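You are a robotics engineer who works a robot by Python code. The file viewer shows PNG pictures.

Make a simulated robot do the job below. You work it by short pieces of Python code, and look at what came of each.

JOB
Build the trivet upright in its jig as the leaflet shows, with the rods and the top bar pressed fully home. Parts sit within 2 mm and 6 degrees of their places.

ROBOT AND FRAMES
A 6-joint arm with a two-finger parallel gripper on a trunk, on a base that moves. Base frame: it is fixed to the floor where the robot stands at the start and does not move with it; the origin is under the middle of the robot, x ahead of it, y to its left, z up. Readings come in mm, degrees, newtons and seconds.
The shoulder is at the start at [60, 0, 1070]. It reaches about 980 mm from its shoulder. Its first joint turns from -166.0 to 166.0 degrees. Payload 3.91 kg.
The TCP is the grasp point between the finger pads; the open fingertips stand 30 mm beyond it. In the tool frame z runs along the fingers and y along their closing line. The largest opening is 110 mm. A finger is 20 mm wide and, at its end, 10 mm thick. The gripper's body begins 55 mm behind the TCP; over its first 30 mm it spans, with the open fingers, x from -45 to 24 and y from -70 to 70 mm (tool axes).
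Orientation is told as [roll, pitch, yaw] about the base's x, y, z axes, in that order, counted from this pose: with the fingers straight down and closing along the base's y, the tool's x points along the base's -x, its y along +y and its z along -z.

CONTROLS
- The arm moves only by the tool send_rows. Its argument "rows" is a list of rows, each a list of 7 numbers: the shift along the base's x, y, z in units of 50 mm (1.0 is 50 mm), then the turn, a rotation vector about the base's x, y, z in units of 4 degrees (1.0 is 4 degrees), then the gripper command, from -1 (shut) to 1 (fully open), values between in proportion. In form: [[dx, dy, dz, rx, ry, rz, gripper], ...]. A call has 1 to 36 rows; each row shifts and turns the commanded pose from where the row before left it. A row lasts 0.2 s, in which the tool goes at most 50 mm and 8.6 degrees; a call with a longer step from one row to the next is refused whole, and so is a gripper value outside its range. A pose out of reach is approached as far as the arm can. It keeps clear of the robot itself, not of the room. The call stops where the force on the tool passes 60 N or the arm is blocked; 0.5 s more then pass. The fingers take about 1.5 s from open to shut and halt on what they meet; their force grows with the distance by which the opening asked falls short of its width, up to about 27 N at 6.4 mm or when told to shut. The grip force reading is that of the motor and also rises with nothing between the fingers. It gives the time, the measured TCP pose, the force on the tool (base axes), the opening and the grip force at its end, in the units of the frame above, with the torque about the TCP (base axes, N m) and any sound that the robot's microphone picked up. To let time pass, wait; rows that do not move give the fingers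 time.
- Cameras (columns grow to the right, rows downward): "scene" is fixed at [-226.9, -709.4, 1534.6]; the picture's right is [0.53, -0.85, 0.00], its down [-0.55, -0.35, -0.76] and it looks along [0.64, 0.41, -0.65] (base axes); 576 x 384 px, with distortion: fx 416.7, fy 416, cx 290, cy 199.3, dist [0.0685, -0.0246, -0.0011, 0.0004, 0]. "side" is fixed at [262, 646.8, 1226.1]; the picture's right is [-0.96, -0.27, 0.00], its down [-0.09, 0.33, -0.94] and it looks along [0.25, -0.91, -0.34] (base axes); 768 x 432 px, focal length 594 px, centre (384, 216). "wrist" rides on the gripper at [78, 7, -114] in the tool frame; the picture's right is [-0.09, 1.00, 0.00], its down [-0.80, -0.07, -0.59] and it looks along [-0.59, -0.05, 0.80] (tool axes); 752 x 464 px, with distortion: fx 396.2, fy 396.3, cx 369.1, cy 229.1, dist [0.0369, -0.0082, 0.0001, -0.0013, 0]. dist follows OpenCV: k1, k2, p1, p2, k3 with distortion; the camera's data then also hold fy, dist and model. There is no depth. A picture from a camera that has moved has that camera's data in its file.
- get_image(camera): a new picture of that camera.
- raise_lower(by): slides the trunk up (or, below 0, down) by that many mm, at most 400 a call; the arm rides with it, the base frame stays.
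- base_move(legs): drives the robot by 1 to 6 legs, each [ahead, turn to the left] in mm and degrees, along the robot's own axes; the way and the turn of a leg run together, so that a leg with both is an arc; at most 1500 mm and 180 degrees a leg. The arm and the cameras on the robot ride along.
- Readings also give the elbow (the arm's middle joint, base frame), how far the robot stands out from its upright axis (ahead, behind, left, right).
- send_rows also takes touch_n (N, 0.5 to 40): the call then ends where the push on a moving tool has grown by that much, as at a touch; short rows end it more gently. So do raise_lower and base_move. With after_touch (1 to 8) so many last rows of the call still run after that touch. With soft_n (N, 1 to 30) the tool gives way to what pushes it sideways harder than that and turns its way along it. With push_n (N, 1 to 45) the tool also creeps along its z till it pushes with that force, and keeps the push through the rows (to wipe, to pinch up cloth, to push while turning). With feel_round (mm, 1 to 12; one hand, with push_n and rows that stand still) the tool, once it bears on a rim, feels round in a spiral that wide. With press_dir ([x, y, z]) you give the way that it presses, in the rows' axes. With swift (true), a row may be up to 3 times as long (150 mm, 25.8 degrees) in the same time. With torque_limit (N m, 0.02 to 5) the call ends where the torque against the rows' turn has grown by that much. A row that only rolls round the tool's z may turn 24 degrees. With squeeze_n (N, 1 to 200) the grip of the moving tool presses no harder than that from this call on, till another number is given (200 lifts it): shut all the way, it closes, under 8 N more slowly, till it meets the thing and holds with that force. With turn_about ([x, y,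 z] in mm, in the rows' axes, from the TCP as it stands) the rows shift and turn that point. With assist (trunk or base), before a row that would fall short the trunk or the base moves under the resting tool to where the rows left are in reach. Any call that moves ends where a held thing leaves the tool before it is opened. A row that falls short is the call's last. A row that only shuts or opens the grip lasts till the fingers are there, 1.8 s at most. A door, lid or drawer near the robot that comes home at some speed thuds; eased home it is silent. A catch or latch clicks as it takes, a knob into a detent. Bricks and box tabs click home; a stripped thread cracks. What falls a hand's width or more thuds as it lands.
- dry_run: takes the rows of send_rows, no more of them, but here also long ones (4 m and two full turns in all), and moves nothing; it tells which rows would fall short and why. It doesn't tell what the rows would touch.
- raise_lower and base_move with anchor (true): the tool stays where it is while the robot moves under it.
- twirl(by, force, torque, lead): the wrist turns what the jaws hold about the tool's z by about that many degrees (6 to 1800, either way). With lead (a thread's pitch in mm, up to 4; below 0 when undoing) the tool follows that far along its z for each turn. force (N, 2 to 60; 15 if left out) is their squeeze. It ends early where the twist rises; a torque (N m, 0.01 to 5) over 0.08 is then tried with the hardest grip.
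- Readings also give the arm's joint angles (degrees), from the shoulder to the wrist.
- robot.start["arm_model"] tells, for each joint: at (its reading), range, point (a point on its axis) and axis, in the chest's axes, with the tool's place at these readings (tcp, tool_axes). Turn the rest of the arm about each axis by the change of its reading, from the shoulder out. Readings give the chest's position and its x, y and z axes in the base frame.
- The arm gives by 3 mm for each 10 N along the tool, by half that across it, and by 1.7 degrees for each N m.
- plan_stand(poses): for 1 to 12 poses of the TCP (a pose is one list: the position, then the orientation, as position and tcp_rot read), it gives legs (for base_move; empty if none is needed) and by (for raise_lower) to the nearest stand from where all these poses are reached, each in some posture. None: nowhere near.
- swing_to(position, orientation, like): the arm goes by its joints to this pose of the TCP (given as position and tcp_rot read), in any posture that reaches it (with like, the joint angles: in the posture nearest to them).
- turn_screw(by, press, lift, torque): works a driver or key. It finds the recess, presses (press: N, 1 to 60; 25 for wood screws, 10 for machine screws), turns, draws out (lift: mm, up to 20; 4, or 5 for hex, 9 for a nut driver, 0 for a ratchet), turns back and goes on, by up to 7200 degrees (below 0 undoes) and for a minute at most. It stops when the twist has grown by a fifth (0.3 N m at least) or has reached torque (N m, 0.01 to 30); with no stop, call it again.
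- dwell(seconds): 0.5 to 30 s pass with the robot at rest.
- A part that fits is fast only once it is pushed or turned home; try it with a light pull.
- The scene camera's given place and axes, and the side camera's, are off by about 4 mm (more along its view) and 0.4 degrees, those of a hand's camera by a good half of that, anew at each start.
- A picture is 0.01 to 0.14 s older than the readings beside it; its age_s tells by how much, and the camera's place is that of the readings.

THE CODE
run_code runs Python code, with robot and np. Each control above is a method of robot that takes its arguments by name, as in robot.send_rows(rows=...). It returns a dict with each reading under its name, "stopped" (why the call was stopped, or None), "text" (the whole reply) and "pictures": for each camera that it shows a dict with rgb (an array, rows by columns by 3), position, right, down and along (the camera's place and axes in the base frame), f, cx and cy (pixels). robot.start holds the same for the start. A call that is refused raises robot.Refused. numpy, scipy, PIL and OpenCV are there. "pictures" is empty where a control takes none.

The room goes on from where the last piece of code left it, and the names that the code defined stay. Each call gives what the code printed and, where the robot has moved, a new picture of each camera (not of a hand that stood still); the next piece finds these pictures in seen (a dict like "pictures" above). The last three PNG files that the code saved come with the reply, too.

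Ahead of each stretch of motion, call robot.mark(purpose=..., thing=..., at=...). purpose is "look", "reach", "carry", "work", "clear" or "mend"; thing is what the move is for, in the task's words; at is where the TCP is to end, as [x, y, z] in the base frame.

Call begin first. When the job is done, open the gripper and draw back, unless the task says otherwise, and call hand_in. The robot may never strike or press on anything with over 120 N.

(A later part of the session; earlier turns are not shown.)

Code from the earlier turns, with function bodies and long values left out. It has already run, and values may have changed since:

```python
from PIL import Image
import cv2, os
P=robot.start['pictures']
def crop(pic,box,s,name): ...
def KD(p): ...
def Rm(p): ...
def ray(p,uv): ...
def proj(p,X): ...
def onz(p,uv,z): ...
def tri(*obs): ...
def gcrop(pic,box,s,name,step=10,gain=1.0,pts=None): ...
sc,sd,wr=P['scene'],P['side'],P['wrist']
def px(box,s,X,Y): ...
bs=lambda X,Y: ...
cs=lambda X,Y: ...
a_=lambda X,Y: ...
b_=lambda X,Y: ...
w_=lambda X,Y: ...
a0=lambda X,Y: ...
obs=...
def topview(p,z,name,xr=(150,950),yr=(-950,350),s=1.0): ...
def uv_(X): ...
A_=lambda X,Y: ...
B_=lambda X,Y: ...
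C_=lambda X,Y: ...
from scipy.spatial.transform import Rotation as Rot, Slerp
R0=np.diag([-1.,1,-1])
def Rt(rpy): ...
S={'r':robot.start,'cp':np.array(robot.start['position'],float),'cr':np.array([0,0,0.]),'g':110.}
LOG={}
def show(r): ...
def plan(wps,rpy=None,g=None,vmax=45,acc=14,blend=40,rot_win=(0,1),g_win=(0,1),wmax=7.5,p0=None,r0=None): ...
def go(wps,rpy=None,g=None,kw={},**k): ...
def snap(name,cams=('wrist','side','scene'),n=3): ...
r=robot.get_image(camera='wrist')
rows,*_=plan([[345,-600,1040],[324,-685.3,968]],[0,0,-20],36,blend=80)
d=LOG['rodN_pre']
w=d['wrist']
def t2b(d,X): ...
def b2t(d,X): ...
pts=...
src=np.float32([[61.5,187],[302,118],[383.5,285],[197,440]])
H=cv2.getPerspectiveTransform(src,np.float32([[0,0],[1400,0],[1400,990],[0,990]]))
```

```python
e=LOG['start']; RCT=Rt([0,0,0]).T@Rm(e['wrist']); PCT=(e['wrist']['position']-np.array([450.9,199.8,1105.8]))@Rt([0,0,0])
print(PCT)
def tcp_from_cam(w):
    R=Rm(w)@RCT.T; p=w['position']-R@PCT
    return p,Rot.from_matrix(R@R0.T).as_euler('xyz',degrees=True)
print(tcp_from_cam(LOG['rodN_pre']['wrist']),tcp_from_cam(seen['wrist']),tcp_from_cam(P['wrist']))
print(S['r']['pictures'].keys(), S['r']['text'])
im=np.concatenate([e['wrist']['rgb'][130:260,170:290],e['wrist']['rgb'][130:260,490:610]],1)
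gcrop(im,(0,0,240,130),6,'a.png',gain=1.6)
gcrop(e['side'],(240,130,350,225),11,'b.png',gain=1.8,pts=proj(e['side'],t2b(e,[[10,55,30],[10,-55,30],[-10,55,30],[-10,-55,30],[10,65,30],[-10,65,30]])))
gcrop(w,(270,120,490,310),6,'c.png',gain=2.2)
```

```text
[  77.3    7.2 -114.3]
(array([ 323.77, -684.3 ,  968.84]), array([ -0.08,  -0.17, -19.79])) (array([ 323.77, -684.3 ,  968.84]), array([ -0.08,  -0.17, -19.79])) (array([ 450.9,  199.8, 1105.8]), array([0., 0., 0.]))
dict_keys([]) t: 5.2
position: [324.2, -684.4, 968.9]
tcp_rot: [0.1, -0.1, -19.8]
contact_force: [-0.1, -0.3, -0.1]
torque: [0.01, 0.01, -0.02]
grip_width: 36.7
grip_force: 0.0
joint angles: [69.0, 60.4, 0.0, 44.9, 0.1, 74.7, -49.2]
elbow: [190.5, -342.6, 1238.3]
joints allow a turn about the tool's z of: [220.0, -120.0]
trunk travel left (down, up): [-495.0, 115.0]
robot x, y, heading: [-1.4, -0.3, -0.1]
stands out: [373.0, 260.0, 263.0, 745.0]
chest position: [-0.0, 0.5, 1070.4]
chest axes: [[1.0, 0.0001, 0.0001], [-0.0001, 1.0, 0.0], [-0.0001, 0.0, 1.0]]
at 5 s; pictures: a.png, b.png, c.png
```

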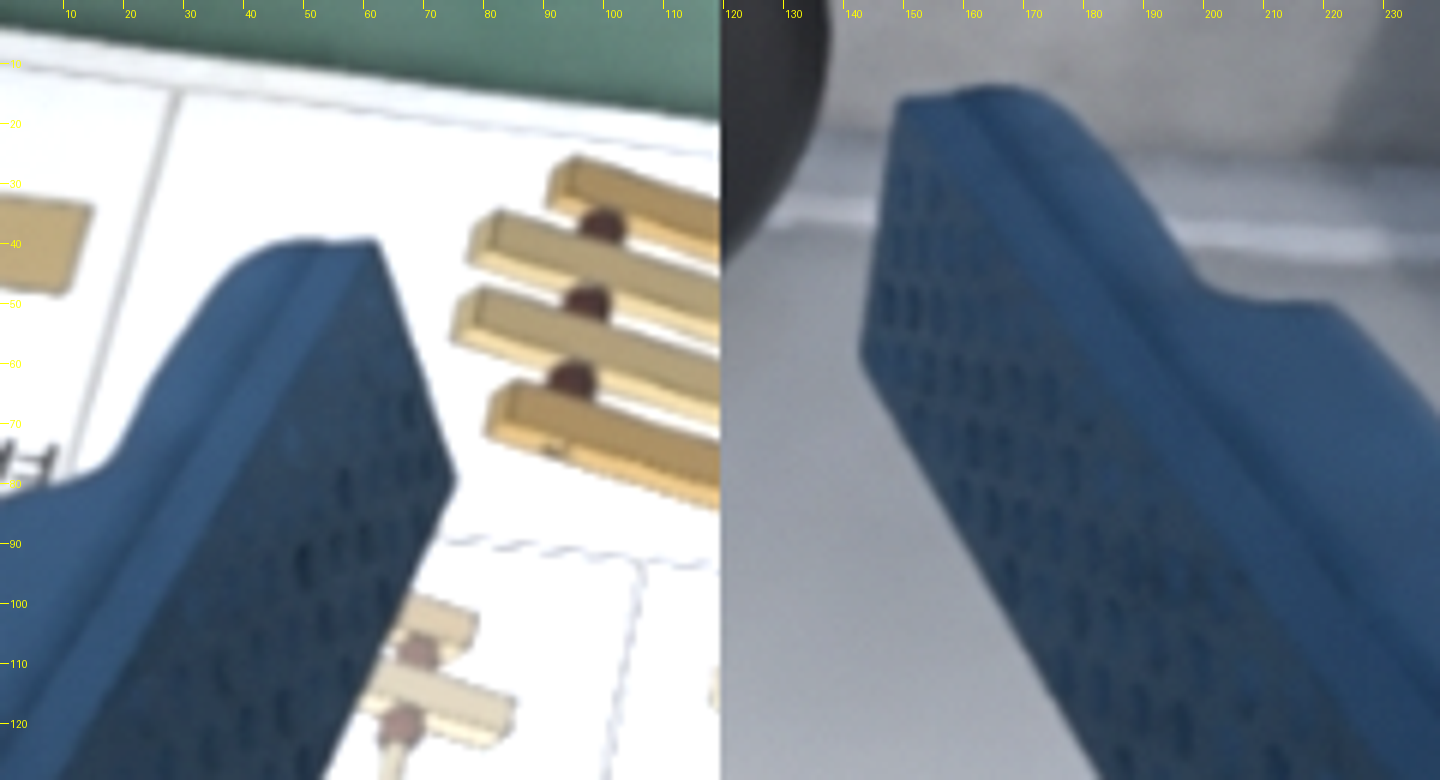

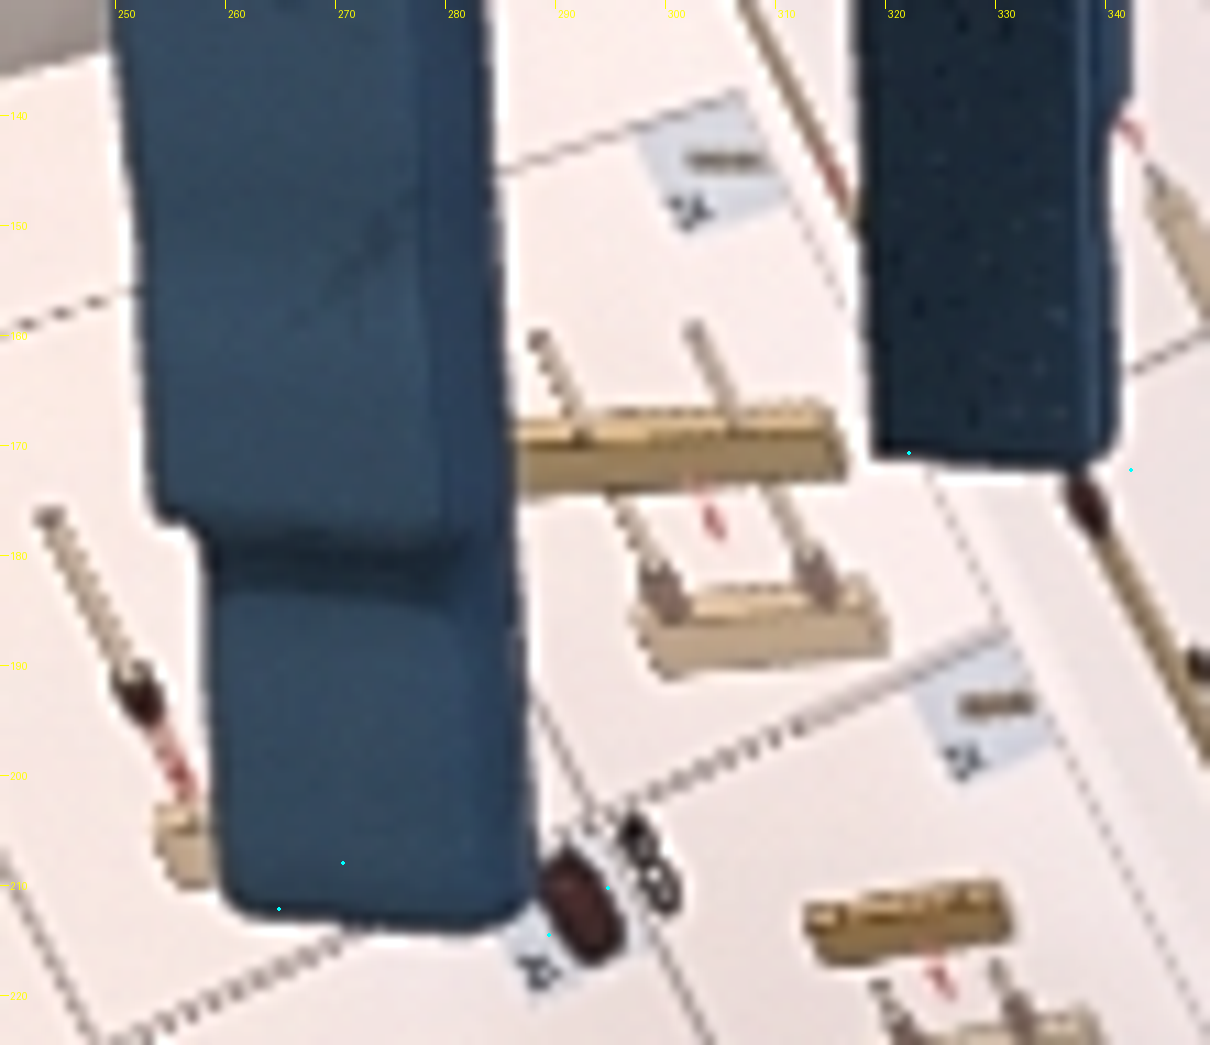

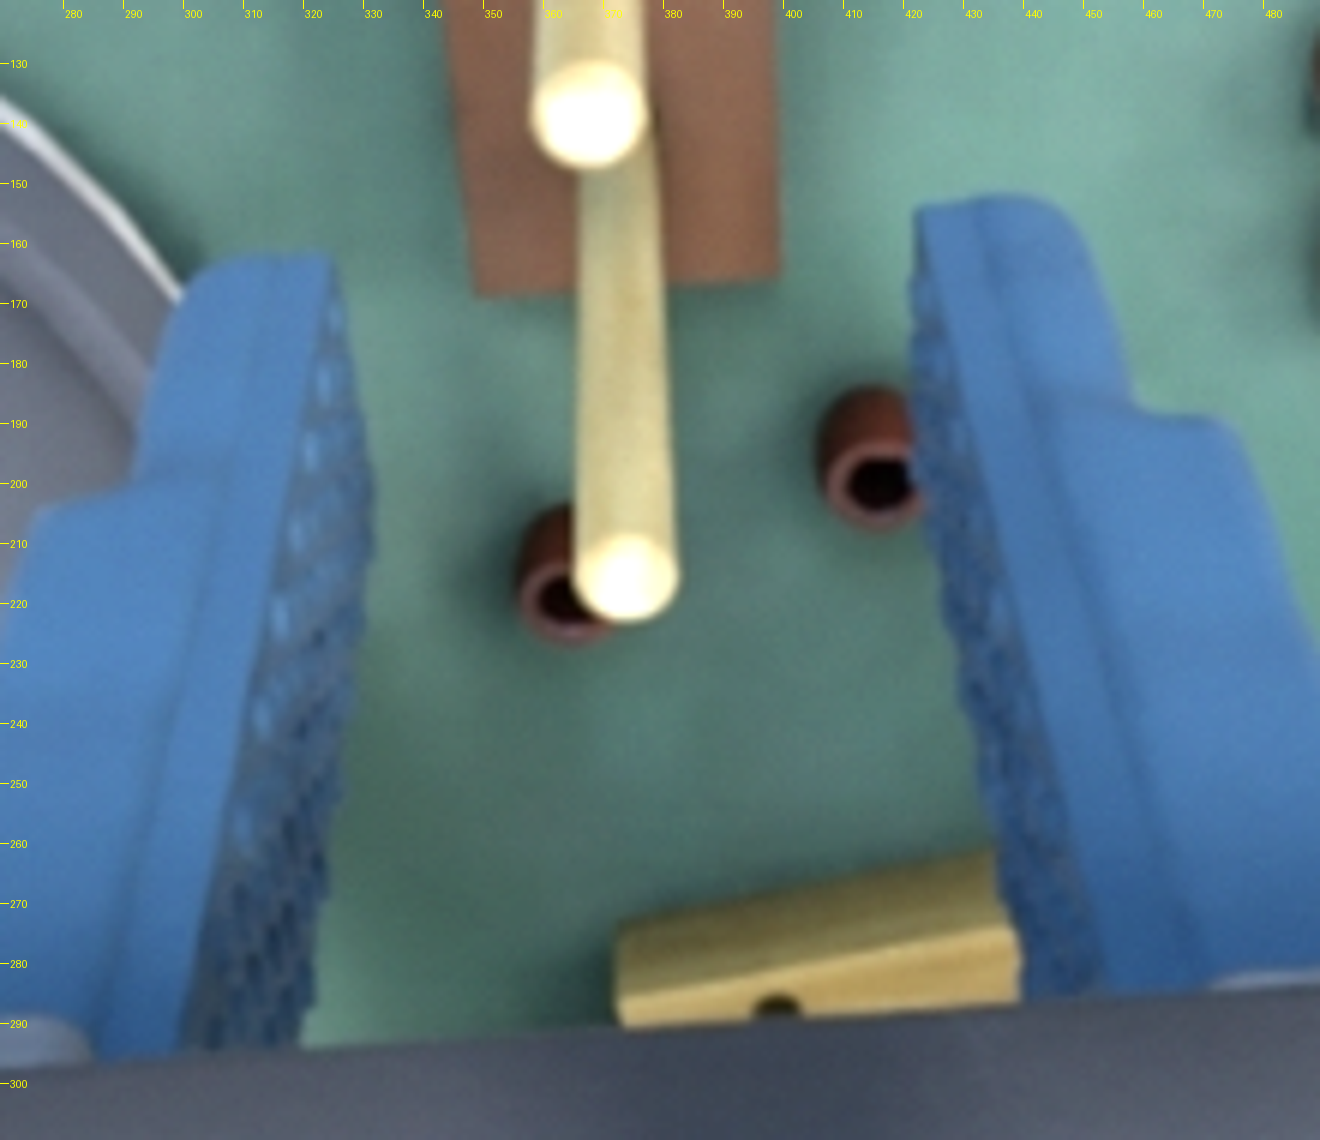

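```python
from scipy.optimize import least_squares
# observations: world points  OBS[name]=[(snap,cam,uv,sigma)], tool points TOB=[(snap,cam,(sx,sy),uv,sigma)]
OBS={}
for k,o in obs.items():
    if k in('bead2',): continue
    OBS[k]=[('start','scene' if p is sc else 'side' if p is sd else 'wrist',np.array(uv),0.35 if not k.startswith(('leaf','stud','rodNbot','rodFbot')) else .7) for p,uv in o]
wp=lambda X,Y:px((270,0),5,X,Y)
OBS['rodNtop'].append(('rodN_pre','wrist',wp(491,699),.5)); OBS['rodFtop'].append(('rodN_pre','wrist',wp(523,1084),.5))
OBS['ball2'].append(('rodN_pre','wrist',wp(1181,817),.5)); OBS['bead4'].append(('rodN_pre','wrist',wp(1158,660),.6)); OBS['bead5'].append(('rodN_pre','wrist',wp(730,981),.8))
TOB=[('start','wrist',(1,-1),(232.3,169.2),.5),('start','wrist',(-1,-1),(245.8,209.5),.5),('start','wrist',(1,1),(519,145.8),.5),('start','wrist',(-1,1),(512.7,189.2),.5),
('rodN_pre','wrist',(1,-1),(324.7,161.7),.5),('rodN_pre','wrist',(-1,-1),(332.3,203.7),1.),('rodN_pre','wrist',(1,1),(421.8,153.8),.5),
('start','side',(-1,-1),px((240,130),11,872,460),.4),('start','side',(1,-1),px((240,130),11,1090,474),.7),('start','side',(1,1),px((240,130),11,540,900),.7)]
CAL={'scene':np.zeros(6),'side':np.zeros(6),'wrist':np.zeros(6)}
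def pose0(d):
    if 'p0' not in d:
        p,r=tcp_from_cam(d['wrist']); rr=d['rot'].copy(); rr[2]=r[2]+((rr[2]-r[2]+180)%360-180)
        d['p0']=(p+d['pos'])/2; d['r0']=(r+rr)/2
    return d['p0'],d['r0']
def pose(d,dp=None):
    p,r=pose0(d); dp=d.get('dp',np.zeros(6)) if dp is None else dp
    return p+dp[:3],Rot.from_rotvec(np.radians(dp[3:])).as_matrix()@Rt(r)
def cam(d,c,cal=None,dp=None):
    if isinstance(d,str): d=LOG[d]
    x=CAL[c] if cal is None else cal; q=dict(d[c])
    if c=='wrist':
        p,R=pose(d,dp); Rc=R@RCT; pc=p+R@PCT
    else: Rc=Rm(P[c]); pc=P[c]['position']
    q['position']=pc+Rc@x[:3]; Rc=Rc@Rot.from_rotvec(np.radians(x[3:])).as_matrix()
    q['right'],q['down'],q['along']=Rc.T; return q
def t2b(d,X):
    if isinstance(d,str): d=LOG[d]
    p,R=pose(d); return (p+np.atleast_2d(X)@R.T).squeeze()
def b2t(d,X):
    if isinstance(d,str): d=LOG[d]
    p,R=pose(d); return ((np.atleast_2d(X)-p)@R).squeeze()
def fproj(p,X):
    c=(np.atleast_2d(X)-p['position'])@np.array([p['right'],p['down'],p['along']]).T
    x,y=c[:,0]/c[:,2],c[:,1]/c[:,2]; k1,k2,p1,p2,k3=p.get('dist',np.zeros(5)); r2=x*x+y*y; f=1+k1*r2+k2*r2*r2
    return np.c_[(x*f+2*p1*x*y+p2*(r2+2*x*x))*p['f']+p['cx'],(y*f+p1*(r2+2*y*y)+2*p2*x*y)*p.get('fy',p['f'])+p['cy']].squeeze()
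PT={}; CONS=[]
def BA(verbose=True):
    names=[k for k in OBS if len(OBS[k])>1]; snaps=sorted({o[0] for k in names for o in OBS[k] if o[1]=='wrist'}|{t[0] for t in TOB})
    for k in names:
        if k not in PT: PT[k]=tri(*[(cam(s,c),uv) for s,c,uv,_ in OBS[k]])[0]
    x0=np.r_[CAL['scene'],CAL['side'],CAL['wrist'],0.4,10,30,np.zeros(6*len(snaps)),np.concatenate([PT[k] for k in names])]
    def un(x):
        return dict(zip(('scene','side','wrist'),x[:18].reshape(3,6))),x[18:21],dict(zip(snaps,x[21:21+6*len(snaps)].reshape(-1,6))),dict(zip(names,x[21+6*len(snaps):].reshape(-1,3)))
    def f(x,lab=None):
        C,fg,DP,X=un(x); cs_={}
        def gc(s,c):
            key=(s,c) if c=='wrist' else c
            if key not in cs_: cs_[key]=cam(s,c,C[c],DP.get(s))
            return cs_[key]
        r=[C['scene']/[3,3,5,.3,.3,.3],C['side']/[3,3,5,.3,.3,.3],C['wrist']/[2,2,3,.2,.2,.2],(fg-[0.4,10,30])/[.4,.4,.3]]
        r+=[DP[s]/[.2,.2,.2,.06,.06,.06] for s in snaps]
        for k in names:
            for s,c,uv,sg in OBS[k]:
                e=fproj(gc(s,c),X[k])-uv; r.append(e/sg)
                if lab is not None: lab.append((k,s,c,e,sg))
        for s,c,(sx,sy),uv,sg in TOB:
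            p,R=pose(LOG[s],DP[s]); e=fproj(gc(s,c),p+R@[sx*fg[1],sy*(LOG[s]['gw']/2+fg[0]),fg[2]])-uv; r.append(e/sg)
            if lab is not None: lab.append(('finger',s,c,e,sg))
        for cf in CONS: r.append(np.atleast_1d(cf(X)))
        return np.concatenate(r)
    so=least_squares(f,x0,loss='soft_l1',f_scale=2); C,fg,DP,X=un(so.x); CAL.update(C); PT.update(X)
    for s in snaps: LOG[s]['dp']=DP[s]
    sg=un(np.sqrt(np.diag(np.linalg.inv(so.jac.T@so.jac))))
    lab=[]; f(so.x,lab)
    print('cost',so.cost,'n',len(so.fun)-len(x0),'fg',fg)
    for c in C: print(c,C[c],sg[0][c])
    for l in lab:
        if np.abs(l[3]).max()>2*l[4]: print('  big',l)
    for k in names:
        if verbose is True or (verbose and k in verbose): print(k,X[k],sg[3][k])
BA()
```

```text
cost 8.364220402721257 n 59 fg [ 0.57  9.61 29.95]
scene [-0.46  0.06 -1.34 -0.    0.09  0.23] [2.32 2.34 1.74 0.13 0.13 0.1 ]
side [ 2.7  -0.28  3.71  0.05  0.08 -0.  ] [1.   1.16 2.25 0.11 0.08 0.15]
wrist [-2.72 -3.01  2.39  0.05 -0.04 -0.01] [0.43 0.47 0.66 0.15 0.14 0.08]
holeL [466.72 144.09 811.64] [0.82 0.85 1.37]
holeR [453.81  65.12 811.62] [0.82 1.   1.32]
screwNR [418.44  22.37 791.9 ] [0.85 1.14 1.36]
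screwFR [473.29  13.65 792.38] [0.89 1.2  1.4 ]
bead1 [ 402.79 -145.95  787.49] [0.94 1.23 1.23]
bead3 [ 549.5  -425.36  787.66] [1.18 1.07 1.55]
bead4 [ 404.91 -612.21  787.63] [1.1  0.63 1.7 ]
bead5 [ 431.38 -692.51  787.89] [1.29 0.77 1.9 ]
bead6 [ 431.06 -740.69  788.43] [1.37 0.97 2.01]
ball [ 333.62 -599.26  796.66] [1.14 0.85 1.73]
ball2 [ 432.4  -615.37  789.08] [1.17 0.63 1.68]
rodNtop [ 320.97 -686.26  904.32] [0.82 0.47 1.78]
rodFtop [ 362.63 -701.91  903.57] [1.11 0.58 1.74]
rodNbot [ 320.42 -686.75  804.44] [1.63 1.37 2.31]
rodFbot [ 362.42 -703.53  804.51] [1.72 1.41 2.35]
long_h1 [ 275.76 -572.01  799.81] [1.09 0.86 1.69]
long_h2 [ 262.93 -650.81  799.81] [1.13 0.81 1.86]
top_h1 [ 530.17 -664.15  800.36] [1.38 1.   1.88]
leafTL [ 737.15  166.15 1044.1 ] [1.99 1.93 1.31]
leafBR [ 496.91 -209.94  783.06] [1.42 1.93 1.74]
stud [ 413.36 -328.64  817.07] [1.38 1.8  1.69]
at 5 s; pictures: none, as the robot has not moved
```

```python
robot.mark(purpose='reach',thing='first rod',at=[320.8,-686.4,879])
go([[320.8,-687.2,940],[320.8,-687.2,878.2]],acc=10)
d=snap('rodN_at'); w=cam(d,'wrist'); print(pose0(d))
gcrop(w,(270,60,540,300),5,'a.png',gain=1.6,pts=fproj(w,[PT[k] for k in ('rodNtop','rodNbot','rodFbot','bead4','ball2')]))
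```

```text
t 6.9 pos [319.0, -687.7, 878.3] rot [0.1, -0.2, -19.8] F [-0.9, 0.1, 0.5] T [-0.01, 0.0, -0.02] grip 36.7 0.1 stop None q [69.3, 65.9, 0.0, 48.0, 0.0, 66.0, -49.5] chest [0.1, 0.6, 1070.4]
  err [-1.8 -0.5  0.1] rows 6
(array([ 319.77, -687.18,  878.51]), array([  0.02,  -0.18, -19.79]))
at 7 s; pictures: scene, wrist, side, a.png
```

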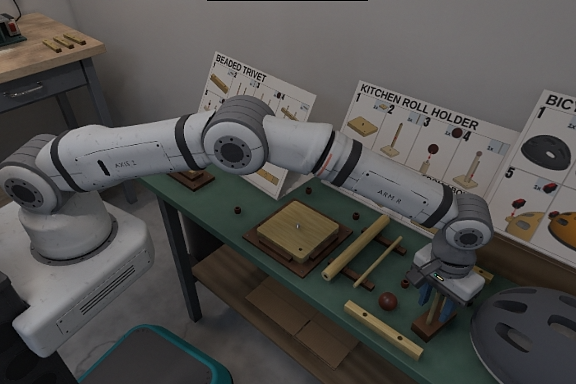

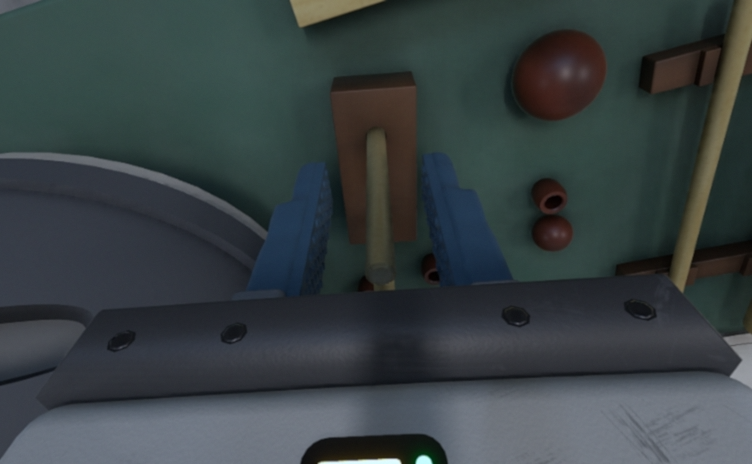

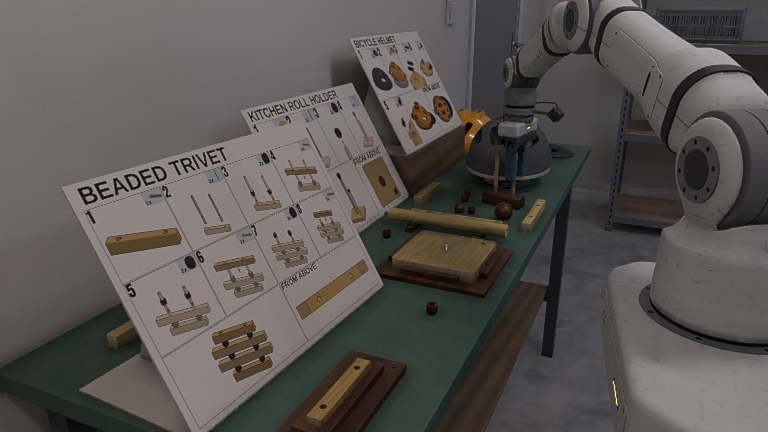

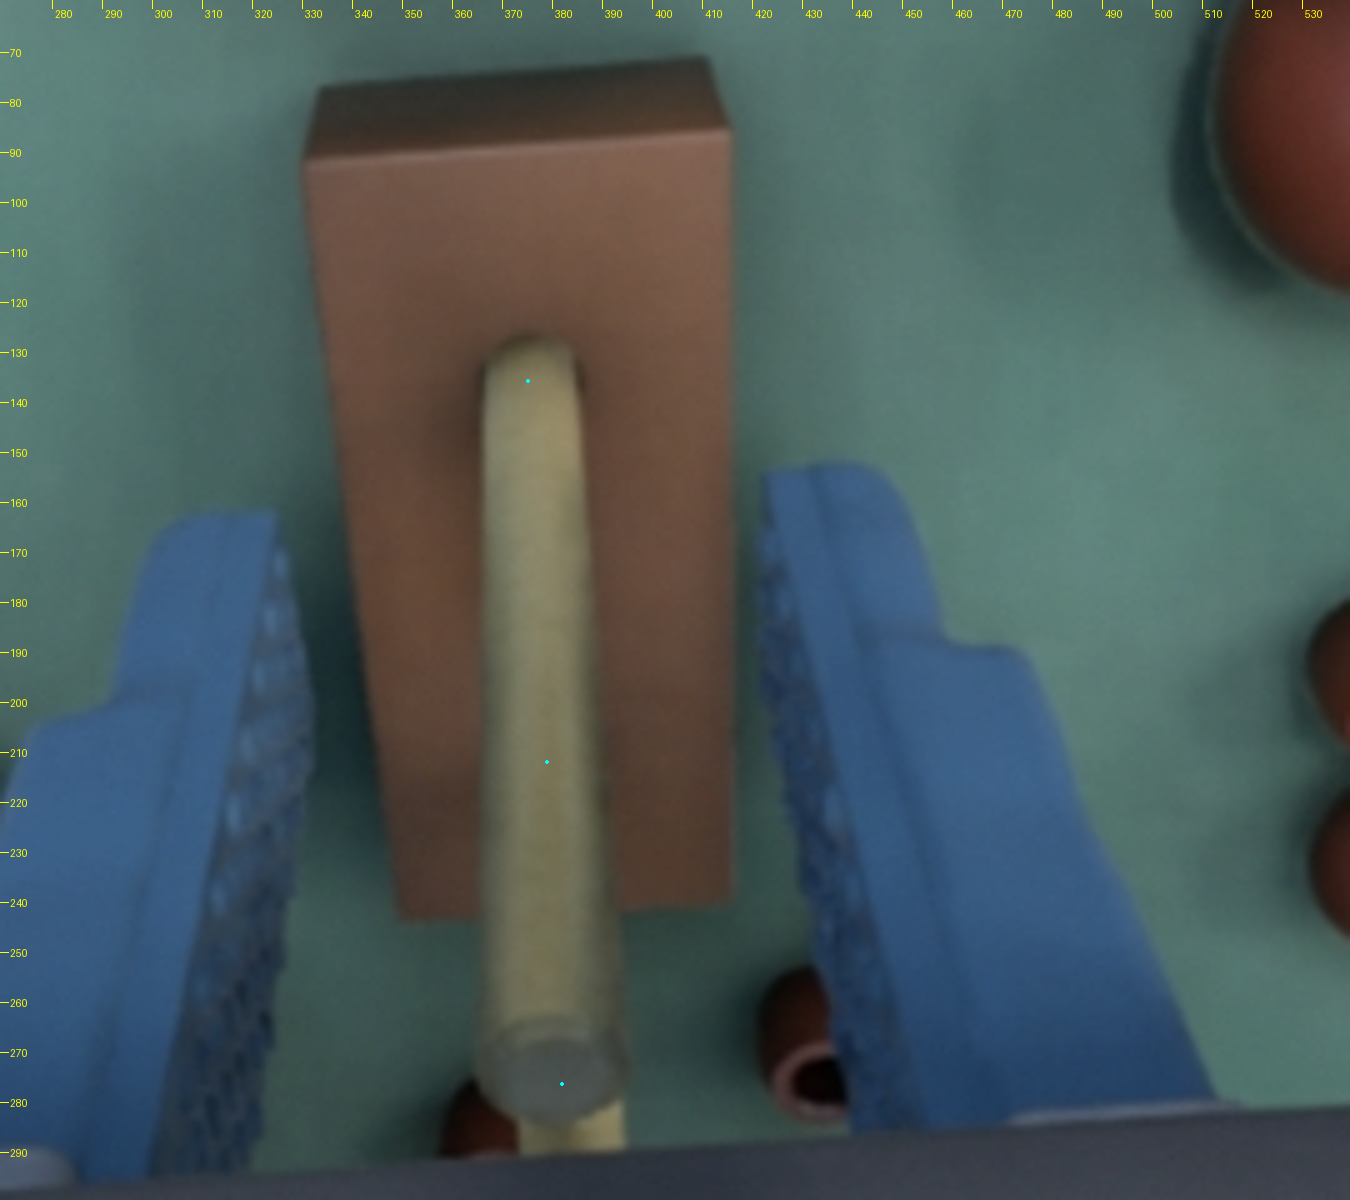

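```python
def pose0(d):
    if 'p1' not in d: d['p1'],d['r1']=tcp_from_cam(d['wrist'])
    return d['p1'],d['r1']
wq=lambda X,Y:px((270,60),5,X,Y)
OBS['rodNtop'].append(('rodN_at','wrist',wq(555,1082),.6))
for n,a,b in [('hA',(326,219),(303,162)),('hB',(635,194),(732,129)),('hC',(394,848),(398,921)),('hD',(652,831),(734,905)),('hAb',(337,179),(319,87)),('hBb',(622,157),(708,56))]:
    OBS[n]=[('rodN_pre','wrist',wp(*a),.5),('rodN_at','wrist',wq(*b),.5)]
OBS['hA'].append(('start','scene',C_(201,680),.4)); OBS['hB'].append(('start','scene',C_(88,580),.4)); OBS['hC'].append(('start','scene',C_(401,512),.4)); OBS['hAb'].append(('start','scene',C_(186,722),.4))
OBS['ball2'].append(('rodN_at','wrist',np.array([552,232.5]),.7))
BA(['rodNtop','rodFtop','hA','hB','hC','hD','hAb','hBb','holeL','holeR'])
print(pose0(LOG['rodN_at']),b2t('rodN_at',PT['rodNtop']),b2t('rodN_at',onz(cam('rodN_at','wrist'),wq(531,379),PT['hA'][2])))
```

```text
cost 11.306554007338388 n 77 fg [ 0.58  9.61 29.95]
scene [-0.93 -0.33 -1.84  0.    0.08  0.2 ] [2.28 2.26 1.7  0.12 0.12 0.09]
side [2.66 0.63 3.16 0.13 0.1  0.02] [0.91 0.97 2.17 0.08 0.07 0.14]
wrist [-3.01 -2.99  2.35  0.06  0.05  0.01] [0.38 0.42 0.66 0.13 0.12 0.08]
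holeL [466.43 144.56 812.  ] [0.74 0.77 1.31]
holeR [453.48  65.74 812.1 ] [0.73 0.92 1.24]
rodNtop [ 320.41 -685.89  905.53] [0.62 0.33 1.03]
rodFtop [ 361.93 -701.46  904.66] [0.87 0.46 1.29]
hA [ 293.45 -696.82  802.7 ] [0.59 0.46 1.87]
hB [ 307.51 -659.7   802.18] [0.75 0.32 2.18]
hC [ 376.53 -728.59  804.49] [1.2 0.7 1.9]
hD [ 389.98 -691.12  805.95] [1.59 0.55 2.37]
hAb [ 292.82 -696.49  781.56] [0.6  0.47 1.98]
hBb [ 307.08 -659.88  779.49] [1.3  0.38 4.84]
(array([ 320.54, -686.66,  878.71]), array([ -0.07,  -0.15, -19.78])) [  0.27   0.78 -26.86] [-0.84  0.9  75.97]
at 7 s; pictures: none, as the robot has not moved
```

```python
def grip(width,shift=(0,0,0),n=1,**kw):
    g=float(np.clip(width/55-1,-1,1)); rows=[]
    if np.any(shift): rows.append([*(np.array(shift)/50),0,0,0,g]); rows+=[[0,0,0,0,0,0,g]]*n
    else: rows=[[0,0,0,0,0,0,g]]*n
    r=robot.send_rows(rows=rows,**kw); S.update(r=r,g=width,cp=S['cp']+shift); show(r); return r
r=grip(0,(0.27,0.75,0),n=3)
d=snap('rodN_grip',('wrist','side')); print(pose0(d))
if 4<r['grip_width']<10:
    robot.mark(purpose='carry',thing='first rod',at=[453.5,65.7,925])
    c=S['cp']
    go([c+[0,0,40]],acc=8,vmax=14)
    go([c+[0,0,120],[453.5,65.7,990],[453.5,65.7,925]],[0,0,-9.3],blend=[70,55],rot_win=(.2,.8))
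    d=snap('rod1_pre'); print(pose0(d))
```

```text
t 8.5 pos [320.7, -685.8, 878.1] rot [0.1, -0.2, -19.8] F [-0.5, 0.3, 0.1] T [-0.03, 0.02, -0.01] grip 8.6 26.6 stop None q [69.2, 65.9, 0.0, 48.1, 0.0, 65.9, -49.5] chest [0.2, 0.5, 1070.4]
(array([ 321.61, -685.53,  877.29]), array([ -0.05,  -0.07, -19.75]))
t 10.0 pos [321.3, -684.8, 917.8] rot [0.1, -0.1, -19.8] F [0.6, -0.3, 0.8] T [-0.03, -0.03, 0.0] grip 8.6 26.8 stop None q [69.1, 63.0, 0.0, 47.8, 0.0, 69.2, -49.4] chest [0.1, 0.6, 1070.4]
  err [ 0.23  1.65 -0.4 ] rows 5
t 14.9 pos [451.0, 63.5, 923.1] rot [-0.2, 0.0, -9.3] F [0.7, 0.7, 0.1] T [0.01, -0.02, 0.03] grip 8.6 26.4 stop None q [-9.2, 21.1, 0.0, 128.9, -0.4, 30.0, 19.0] chest [0.3, 0.6, 1070.4]
  err [-2.5 -2.2 -1.9] rows 23
(array([453.39,  62.54, 922.3 ]), array([-0.25, -0.05, -9.43]))
at 15 s; pictures: scene, wrist, side
```

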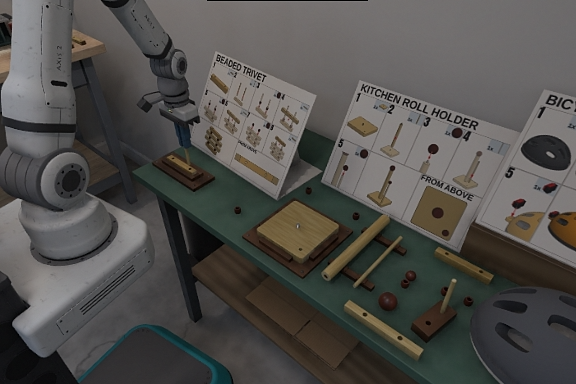

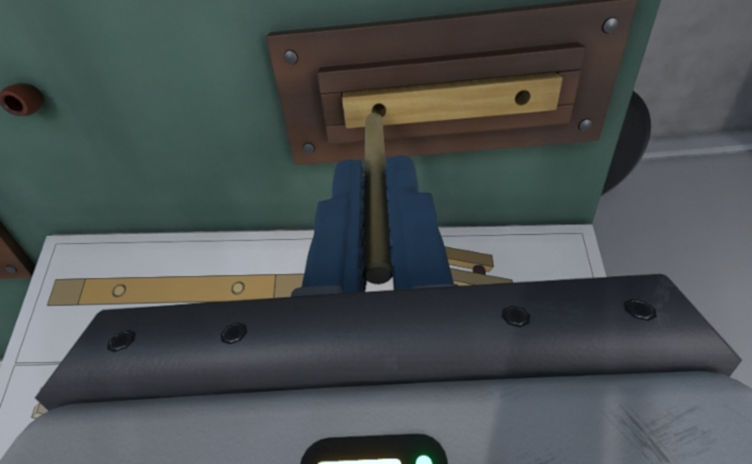

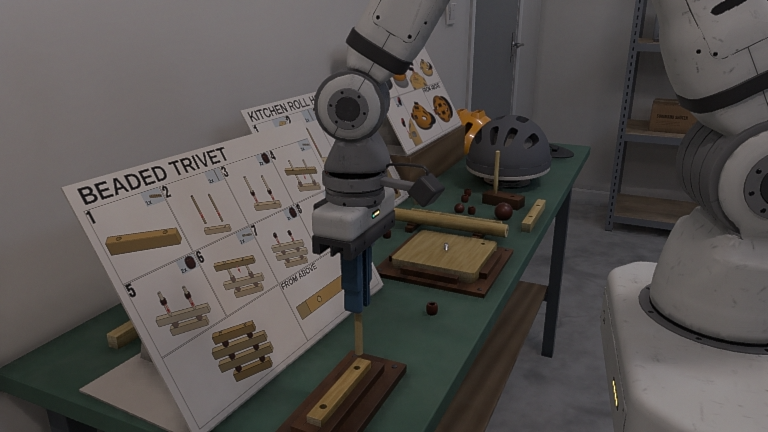

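```python
d=LOG['rod1_pre']; w=cam(d,'wrist'); s=cam(d,'side')
K4=[PT[k] for k in ('holeL','holeR','screwNR','screwFR')]
gcrop(w,(260,0,660,180),3.6,'a.png',step=20,gain=1.5,pts=fproj(w,K4))
gcrop(w,(335,80,425,180),12,'b.png',gain=1.8,pts=fproj(w,K4))
gcrop(s,(325,295,395,385),13,'c.png',gain=2,pts=fproj(s,K4))
print(S['r']['text'])
```

```text
t: 14.9
position: [451.0, 63.5, 923.1]
tcp_rot: [-0.2, 0.0, -9.3]
contact_force: [0.7, 0.7, 0.1]
torque: [0.01, -0.02, 0.03]
grip_width: 8.6
grip_force: 26.4
joint angles: [-9.2, 21.1, 0.0, 128.9, -0.4, 30.0, 19.0]
elbow: [236.1, 26.6, 1430.2]
joints allow a turn about the tool's z of: [150.0, -190.0]
trunk travel left (down, up): [-495.0, 115.0]
robot x, y, heading: [-1.4, -0.3, -0.1]
stands out: [505.0, 260.0, 263.0, 263.0]
chest position: [0.3, 0.6, 1070.4]
chest axes: [[1.0, 0.0001, -0.0003], [-0.0001, 1.0, -0.0001], [0.0003, 0.0001, 1.0]]
at 15 s; pictures: a.png, b.png, c.png
```

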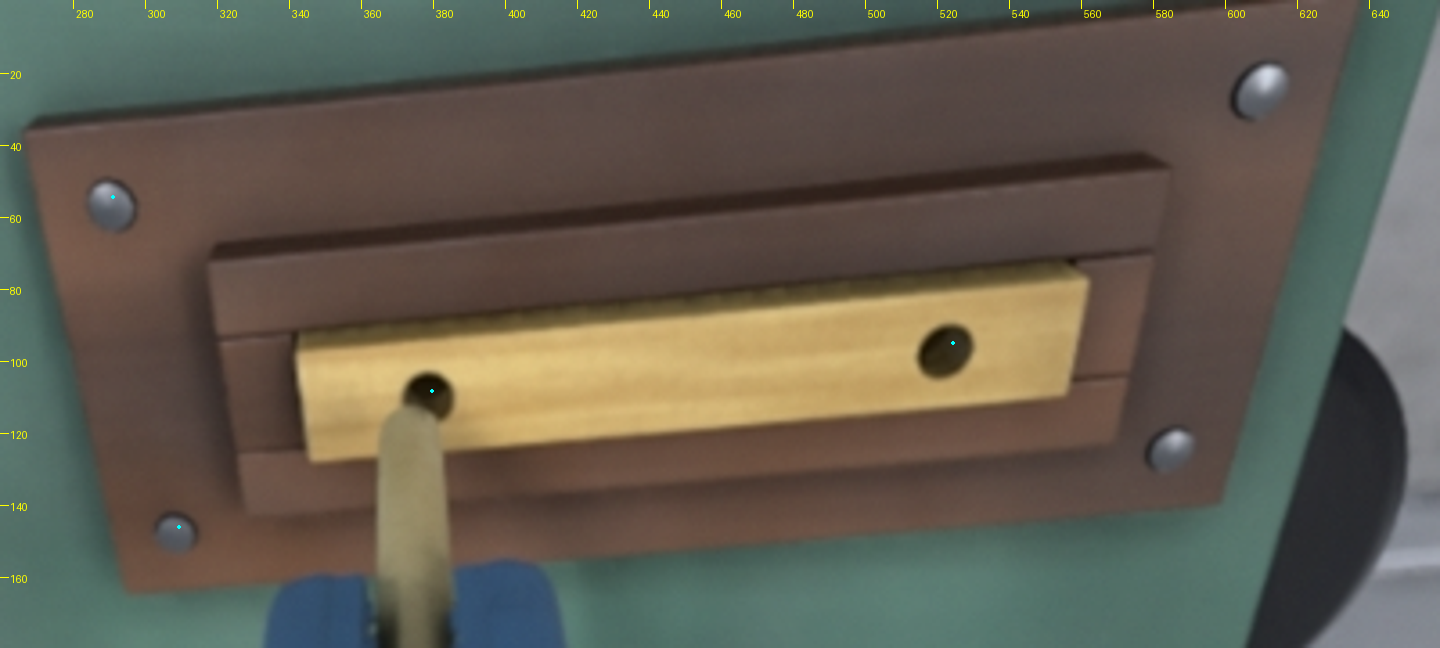

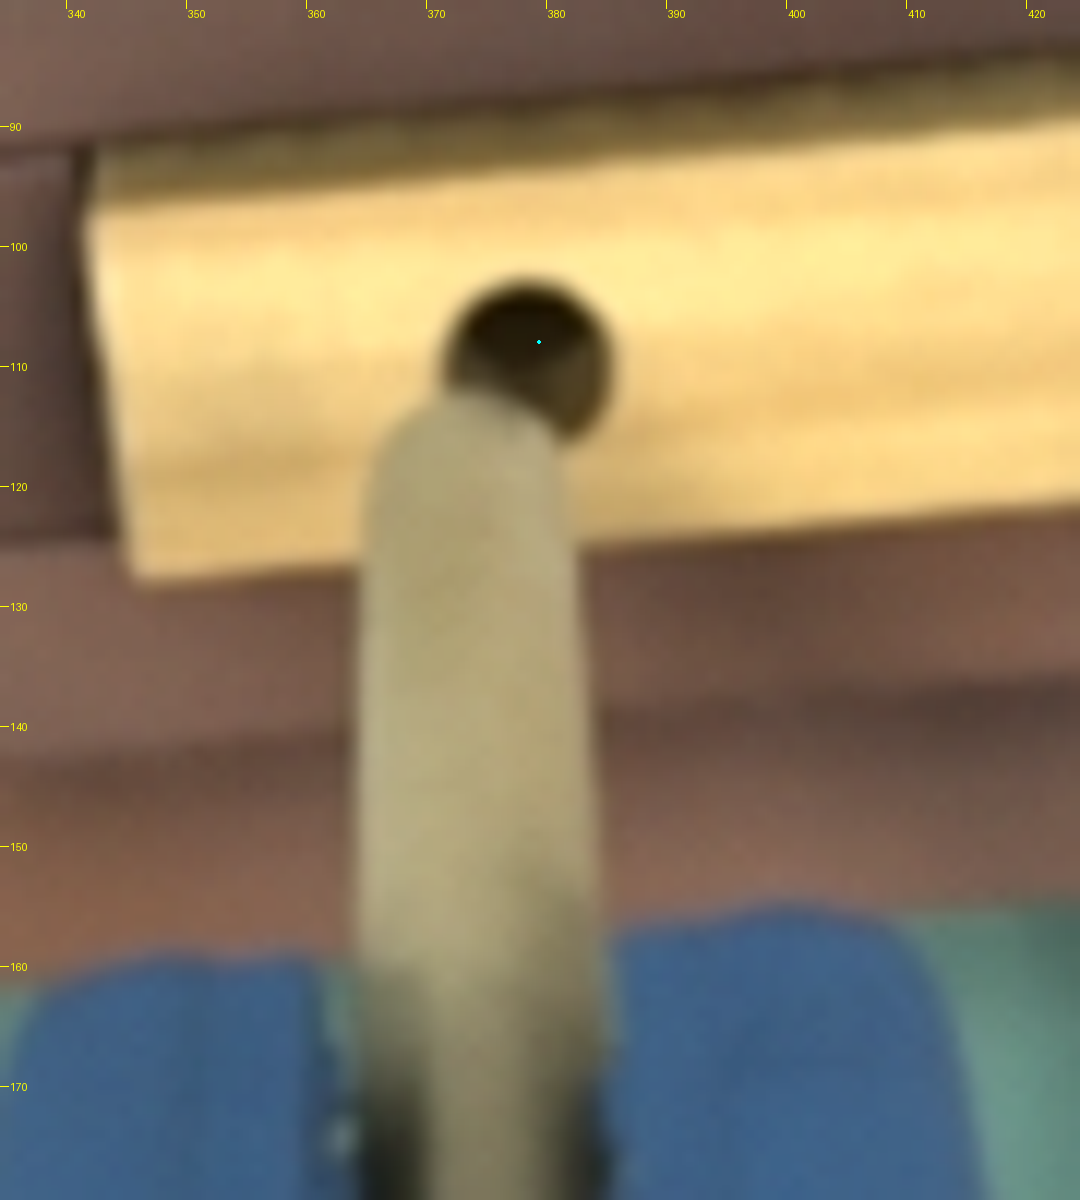

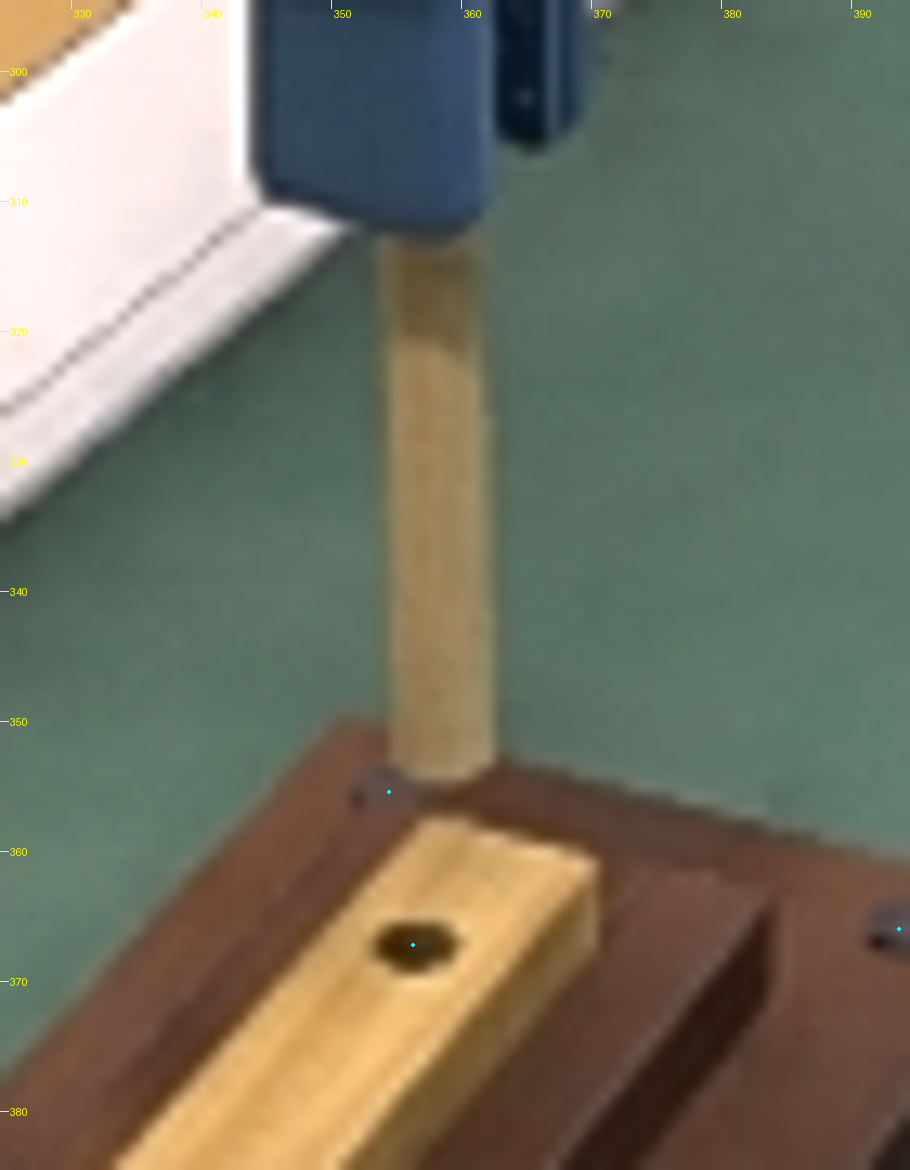

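```python
from scipy.ndimage import map_coordinates, gaussian_filter1d
def prof(p,uv,n,rng,step=.1):
    t=np.arange(-rng,rng+1e-6,step); xy=np.array(uv)[None]+t[:,None]*np.array(n)[None]
    a=p.get('rgbf',p['rgb']).astype(np.float32)
    return t,cv2.remap(a,xy[None,:,0].astype(np.float32),xy[None,:,1].astype(np.float32),cv2.INTER_CUBIC)[0].astype(float)
def edge(p,uv,n,rng=3,wv=None):
    n=np.array(n)/np.linalg.norm(n); t,v=prof(p,uv,n,rng+1.5)
    g=gaussian_filter1d(v,5,axis=0,order=1,mode='nearest')*10
    m=np.linalg.norm(g,axis=1) if wv is None else g@np.array(wv)
    mm=np.where(np.abs(t)<=rng,m,-1e9); i=mm.argmax()
    lo=i
    while lo>0 and m[lo-1]>.6*m[i] and i-lo<15: lo-=1
    hi=i
    while hi<len(t)-1 and m[hi+1]>.6*m[i] and hi-i<15: hi+=1
    ww=np.maximum(m[lo:hi+1]-.6*m[i],1e-9); tt=(t[lo:hi+1]*ww).sum()/ww.sum()
    return np.array(uv)+tt*n,m[i]
def circ(p,X,r,rng=3,ang=(0,360),wv=None,it=3,fixr=False,N=48):
    X=np.array(X,float); a=np.radians(np.linspace(*ang,N,endpoint=False)); e=np.c_[np.cos(a),np.sin(a),0*a]
    for k in range(it):
        u0=fproj(p,X+r*e); u1=fproj(p,X+(r+.2)*e)
        E=np.array([edge(p,u,v-u,rng if k==0 else min(rng,1.5),wv)[0] for u,v in zip(u0,u1)])
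        Q=np.array([onz(p,u,X[2]) for u in E])
        so=least_squares(lambda x:np.hypot(Q[:,0]-x[0],Q[:,1]-x[1])-(r if fixr else x[2]),[X[0],X[1],r],loss='cauchy',f_scale=.15)
        X[:2]=so.x[:2]; r=so.x[2]
    return X,r,np.median(np.abs(so.fun)),E
def rodplane(p,A,B,r=4.5,rng=3,N=20,wv=None):
    A,B=np.array(A,float),np.array(B,float); rays=[];E=[];Wd=[]
    for t in np.linspace(0,1,N):
        X=A+t*(B-A); s=np.cross(B-A,X-p['position']); s/=np.linalg.norm(s)
        a,b=fproj(p,[X+r*s,X-r*s]); e1=edge(p,a,a-b,rng,wv)[0]; e2=edge(p,b,b-a,rng,wv)[0]; E+=[e1,e2]
        D=np.linalg.norm(X-p['position']); o1,o2=ray(p,e1)[1]@s*D,ray(p,e2)[1]@s*D
        rays.append((t,(o1+o2)/2)); Wd.append(o1-o2)
    rays=np.array(rays); so=least_squares(lambda x:x[0]+(x[1]-x[0])*rays[:,0]-rays[:,1],[0,0],loss='cauchy',f_scale=.1)
    return s,so.x,np.median(Wd),np.median(np.abs(so.fun)),np.array(E)
for sn,c in [('start','wrist'),('start','side'),('rod1_pre','wrist')]:
    p=cam(sn,c)
    for h in ('holeL','holeR'):
        ang=(60,270) if (sn,h)==('rod1_pre','holeR') else (0,360)
        X0=PT[h]+([1,-.7,0] if sn=='rod1_pre' else 0)
        X,r,e,E=circ(p,X0,4.1,2.5,ang,wv=(1,1,1)); print(sn,c,h,X,r,e)
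        OBS[h]=[o for o in OBS[h] if (o[0],o[1])!=(sn,c)]+[(sn,c,fproj(p,X),.15)]
f_=lambda X,Y:px((260,0),3.6,X,Y)
OBS['screwNR'].append(('rod1_pre','wrist',f_(112,205),.5)); OBS['screwFR'].append(('rod1_pre','wrist',f_(176,533),.5))
OBS['screwNL']=[('rod1_pre','wrist',f_(1260,91),.5),('start','wrist',w_(1307,190),.4)]
OBS['screwFL']=[('rod1_pre','wrist',f_(1170,450),.5),('start','wrist',w_(1284,544),.4)]
OBS['leafBR'].append(('rod1_pre','wrist',np.array([47.5,234.]),1.))
def pose0(d):
    if 'p2' not in d:
        p,r=tcp_from_cam(d['wrist']); rr=d['rot'].copy(); rr[2]=r[2]+((rr[2]-r[2]+180)%360-180)
        d['p2']=(p+d['pos'])/2; d['r2']=(r+rr)/2
    return d['p2'],d['r2']
import inspect
PSIG=np.array([.6,.6,.6,.06,.06,.06])
def BA(verbose=True):
    names=[k for k in OBS if len(OBS[k])>1]; snaps=sorted({o[0] for k in names for o in OBS[k] if o[1]=='wrist'}|{t[0] for t in TOB})
    for k in names:
        if k not in PT: PT[k]=tri(*[(cam(s,c),uv) for s,c,uv,_ in OBS[k]])[0]
    x0=np.r_[CAL['scene'],CAL['side'],CAL['wrist'],0.4,10,30,np.zeros(6*len(snaps)),np.concatenate([PT[k] for k in names])]
    def un(x):
        return dict(zip(('scene','side','wrist'),x[:18].reshape(3,6))),x[18:21],dict(zip(snaps,x[21:21+6*len(snaps)].reshape(-1,6))),dict(zip(names,x[21+6*len(snaps):].reshape(-1,3)))
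    def f(x,lab=None):
        C,fg,DP,X=un(x); cs_={}
        def gc(s,c):
            key=(s,c) if c=='wrist' else c
            if key not in cs_: cs_[key]=cam(s,c,C[c],DP.get(s))
            return cs_[key]
        r=[C['scene']/[3,3,5,.3,.3,.3],C['side']/[3,3,5,.3,.3,.3],C['wrist']/[2,2,3,.2,.2,.2],(fg-[0.4,10,30])/[.4,.4,.3]]
        r+=[DP[s]/PSIG for s in snaps]
        for k in names:
            for s,c,uv,sg in OBS[k]:
                e=fproj(gc(s,c),X[k])-uv; r.append(e/sg)
                if lab is not None: lab.append((k,s,c,e,sg))
        for s,c,(sx,sy),uv,sg in TOB:
            p,R=pose(LOG[s],DP[s]); e=fproj(gc(s,c),p+R@[sx*fg[1],sy*(LOG[s]['gw']/2+fg[0]),fg[2]])-uv; r.append(e/sg)
            if lab is not None: lab.append(('finger',s,c,e,sg))
        for cf in CONS: r.append(np.atleast_1d(cf(X)))
        return np.concatenate(r)
    so=least_squares(f,x0,loss='soft_l1',f_scale=2,max_nfev=15); C,fg,DP,X=un(so.x); CAL.update(C); PT.update(X)
    for s in snaps: LOG[s]['dp']=DP[s]
    sg=un(np.sqrt(np.diag(np.linalg.inv(so.jac.T@so.jac))))
    lab=[]; f(so.x,lab)
    print('cost',so.cost,'n',len(so.fun)-len(x0),'fg',fg)
    for c in C: print(c,C[c],sg[0][c])
    for s in snaps: print(' dp',s,DP[s])
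    for l in lab:
        if np.abs(l[3]).max()>2*l[4]: print('  big',l)
    for k in names:
        if verbose is True or (verbose and k in verbose): print(k,X[k],sg[3][k])
CONS[:]=[lambda X:(X['holeL'][2]-X['holeR'][2])/.1,lambda X:(np.linalg.norm(X['holeL']-X['holeR'])-80)/.1,lambda X:(X['rodNtop'][2]-X['rodFtop'][2])/.2,
 lambda X:np.array([X[k][2]-X['hA'][2] for k in ('hB','hC','hD')])/.2,lambda X:np.array([X[k][2]-X['screwNR'][2] for k in ('screwFR','screwNL','screwFL')])/.2]
BA(['holeL','holeR','rodNtop','rodFtop','hA','hAb','screwNR','long_h1','bead4','bead1'])
w=cam(d,'wrist'); s=cam(d,'side')
A,B=t2b(d,[[0,0,45],[0,0,85]])
r1=rodplane(w,A,B); r2=rodplane(s,A,B); print(A,B); print(r1[:4]); print(r2[:4])
M=np.array([r1[0][:2],r2[0][:2]]); off=np.linalg.solve(M,np.array([r1[1],r2[1]])).T; print('rod axis',A[:2]+off[0],B[:2]+off[1],off)
```

```text
start wrist holeL [466.77 144.37 812.  ] 3.878338337791779 0.07110316531974892
start wrist holeR [453.68  65.68 812.1 ] 3.933898833995714 0.05760326903782009
start side holeL [466.19 144.72 812.  ] 4.015017806723097 0.06940400405034453
start side holeR [453.18  65.82 812.1 ] 3.837026491030936 0.07302595043859128
rod1_pre wrist holeL [467.61 143.39 812.  ] 4.070921943661876 0.01871349215477469
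rod1_pre wrist holeR [454.59  64.92 812.1 ] 4.016441404532348 0.024639926018257707
cost 13.831356359418901 n 98 fg [ 0.59  9.61 29.95]
scene [-0.74 -0.27 -1.34 -0.03  0.09  0.24] [2.23 2.26 1.56 0.12 0.12 0.09]
side [2.21 0.16 3.58 0.08 0.11 0.02] [1.07 1.16 1.56 0.09 0.08 0.12]
wrist [-2.76 -2.78  2.34  0.13 -0.03 -0.02] [0.33 0.42 0.64 0.13 0.11 0.07]
 dp rod1_pre [ 0.   -0.08  0.35  0.01  0.    0.01]
 dp rodN_at [ 0.26  0.07 -0.36 -0.01 -0.   -0.  ]
 dp rodN_pre [-0.27 -0.07  0.17  0.01  0.01  0.01]
 dp start [ 0.1   0.12 -0.16 -0.   -0.   -0.  ]
holeL [466.67 144.14 811.47] [0.63 0.53 0.8 ]
holeR [453.68  65.21 811.48] [0.61 0.53 0.79]
screwNR [418.17  22.55 791.87] [0.64 0.65 0.89]
bead1 [ 402.71 -145.89  787.46] [0.78 1.05 1.  ]
bead4 [ 404.42 -612.12  787.81] [0.95 0.63 1.35]
rodNtop [ 320.71 -686.4   904.29] [0.74 0.53 1.16]
rodFtop [ 361.97 -701.78  904.25] [0.88 0.6  1.17]
long_h1 [ 275.41 -571.91  799.97] [0.94 0.84 1.34]
hA [ 292.89 -696.95  802.85] [0.64 0.58 1.54]
hAb [ 292.34 -696.68  781.29] [0.72 0.63 2.03]
[452.19  62.77 878.05] [452.18  62.62 838.05]
(array([-0.22, -0.98,  0.  ]), array([-0.06,  0.07]), np.float64(9.252708053363762), np.float64(0.013874535411502402))
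(array([-0.95, -0.31,  0.  ]), array([0.46, 0.7 ]), np.float64(8.995259961317158), np.float64(0.0628077788740597))
rod axis [451.64  62.95] [451.4   62.72] [[-0.54  0.18]
 [-0.77  0.1 ]]
at 15 s; pictures: none, as the robot has not moved
```

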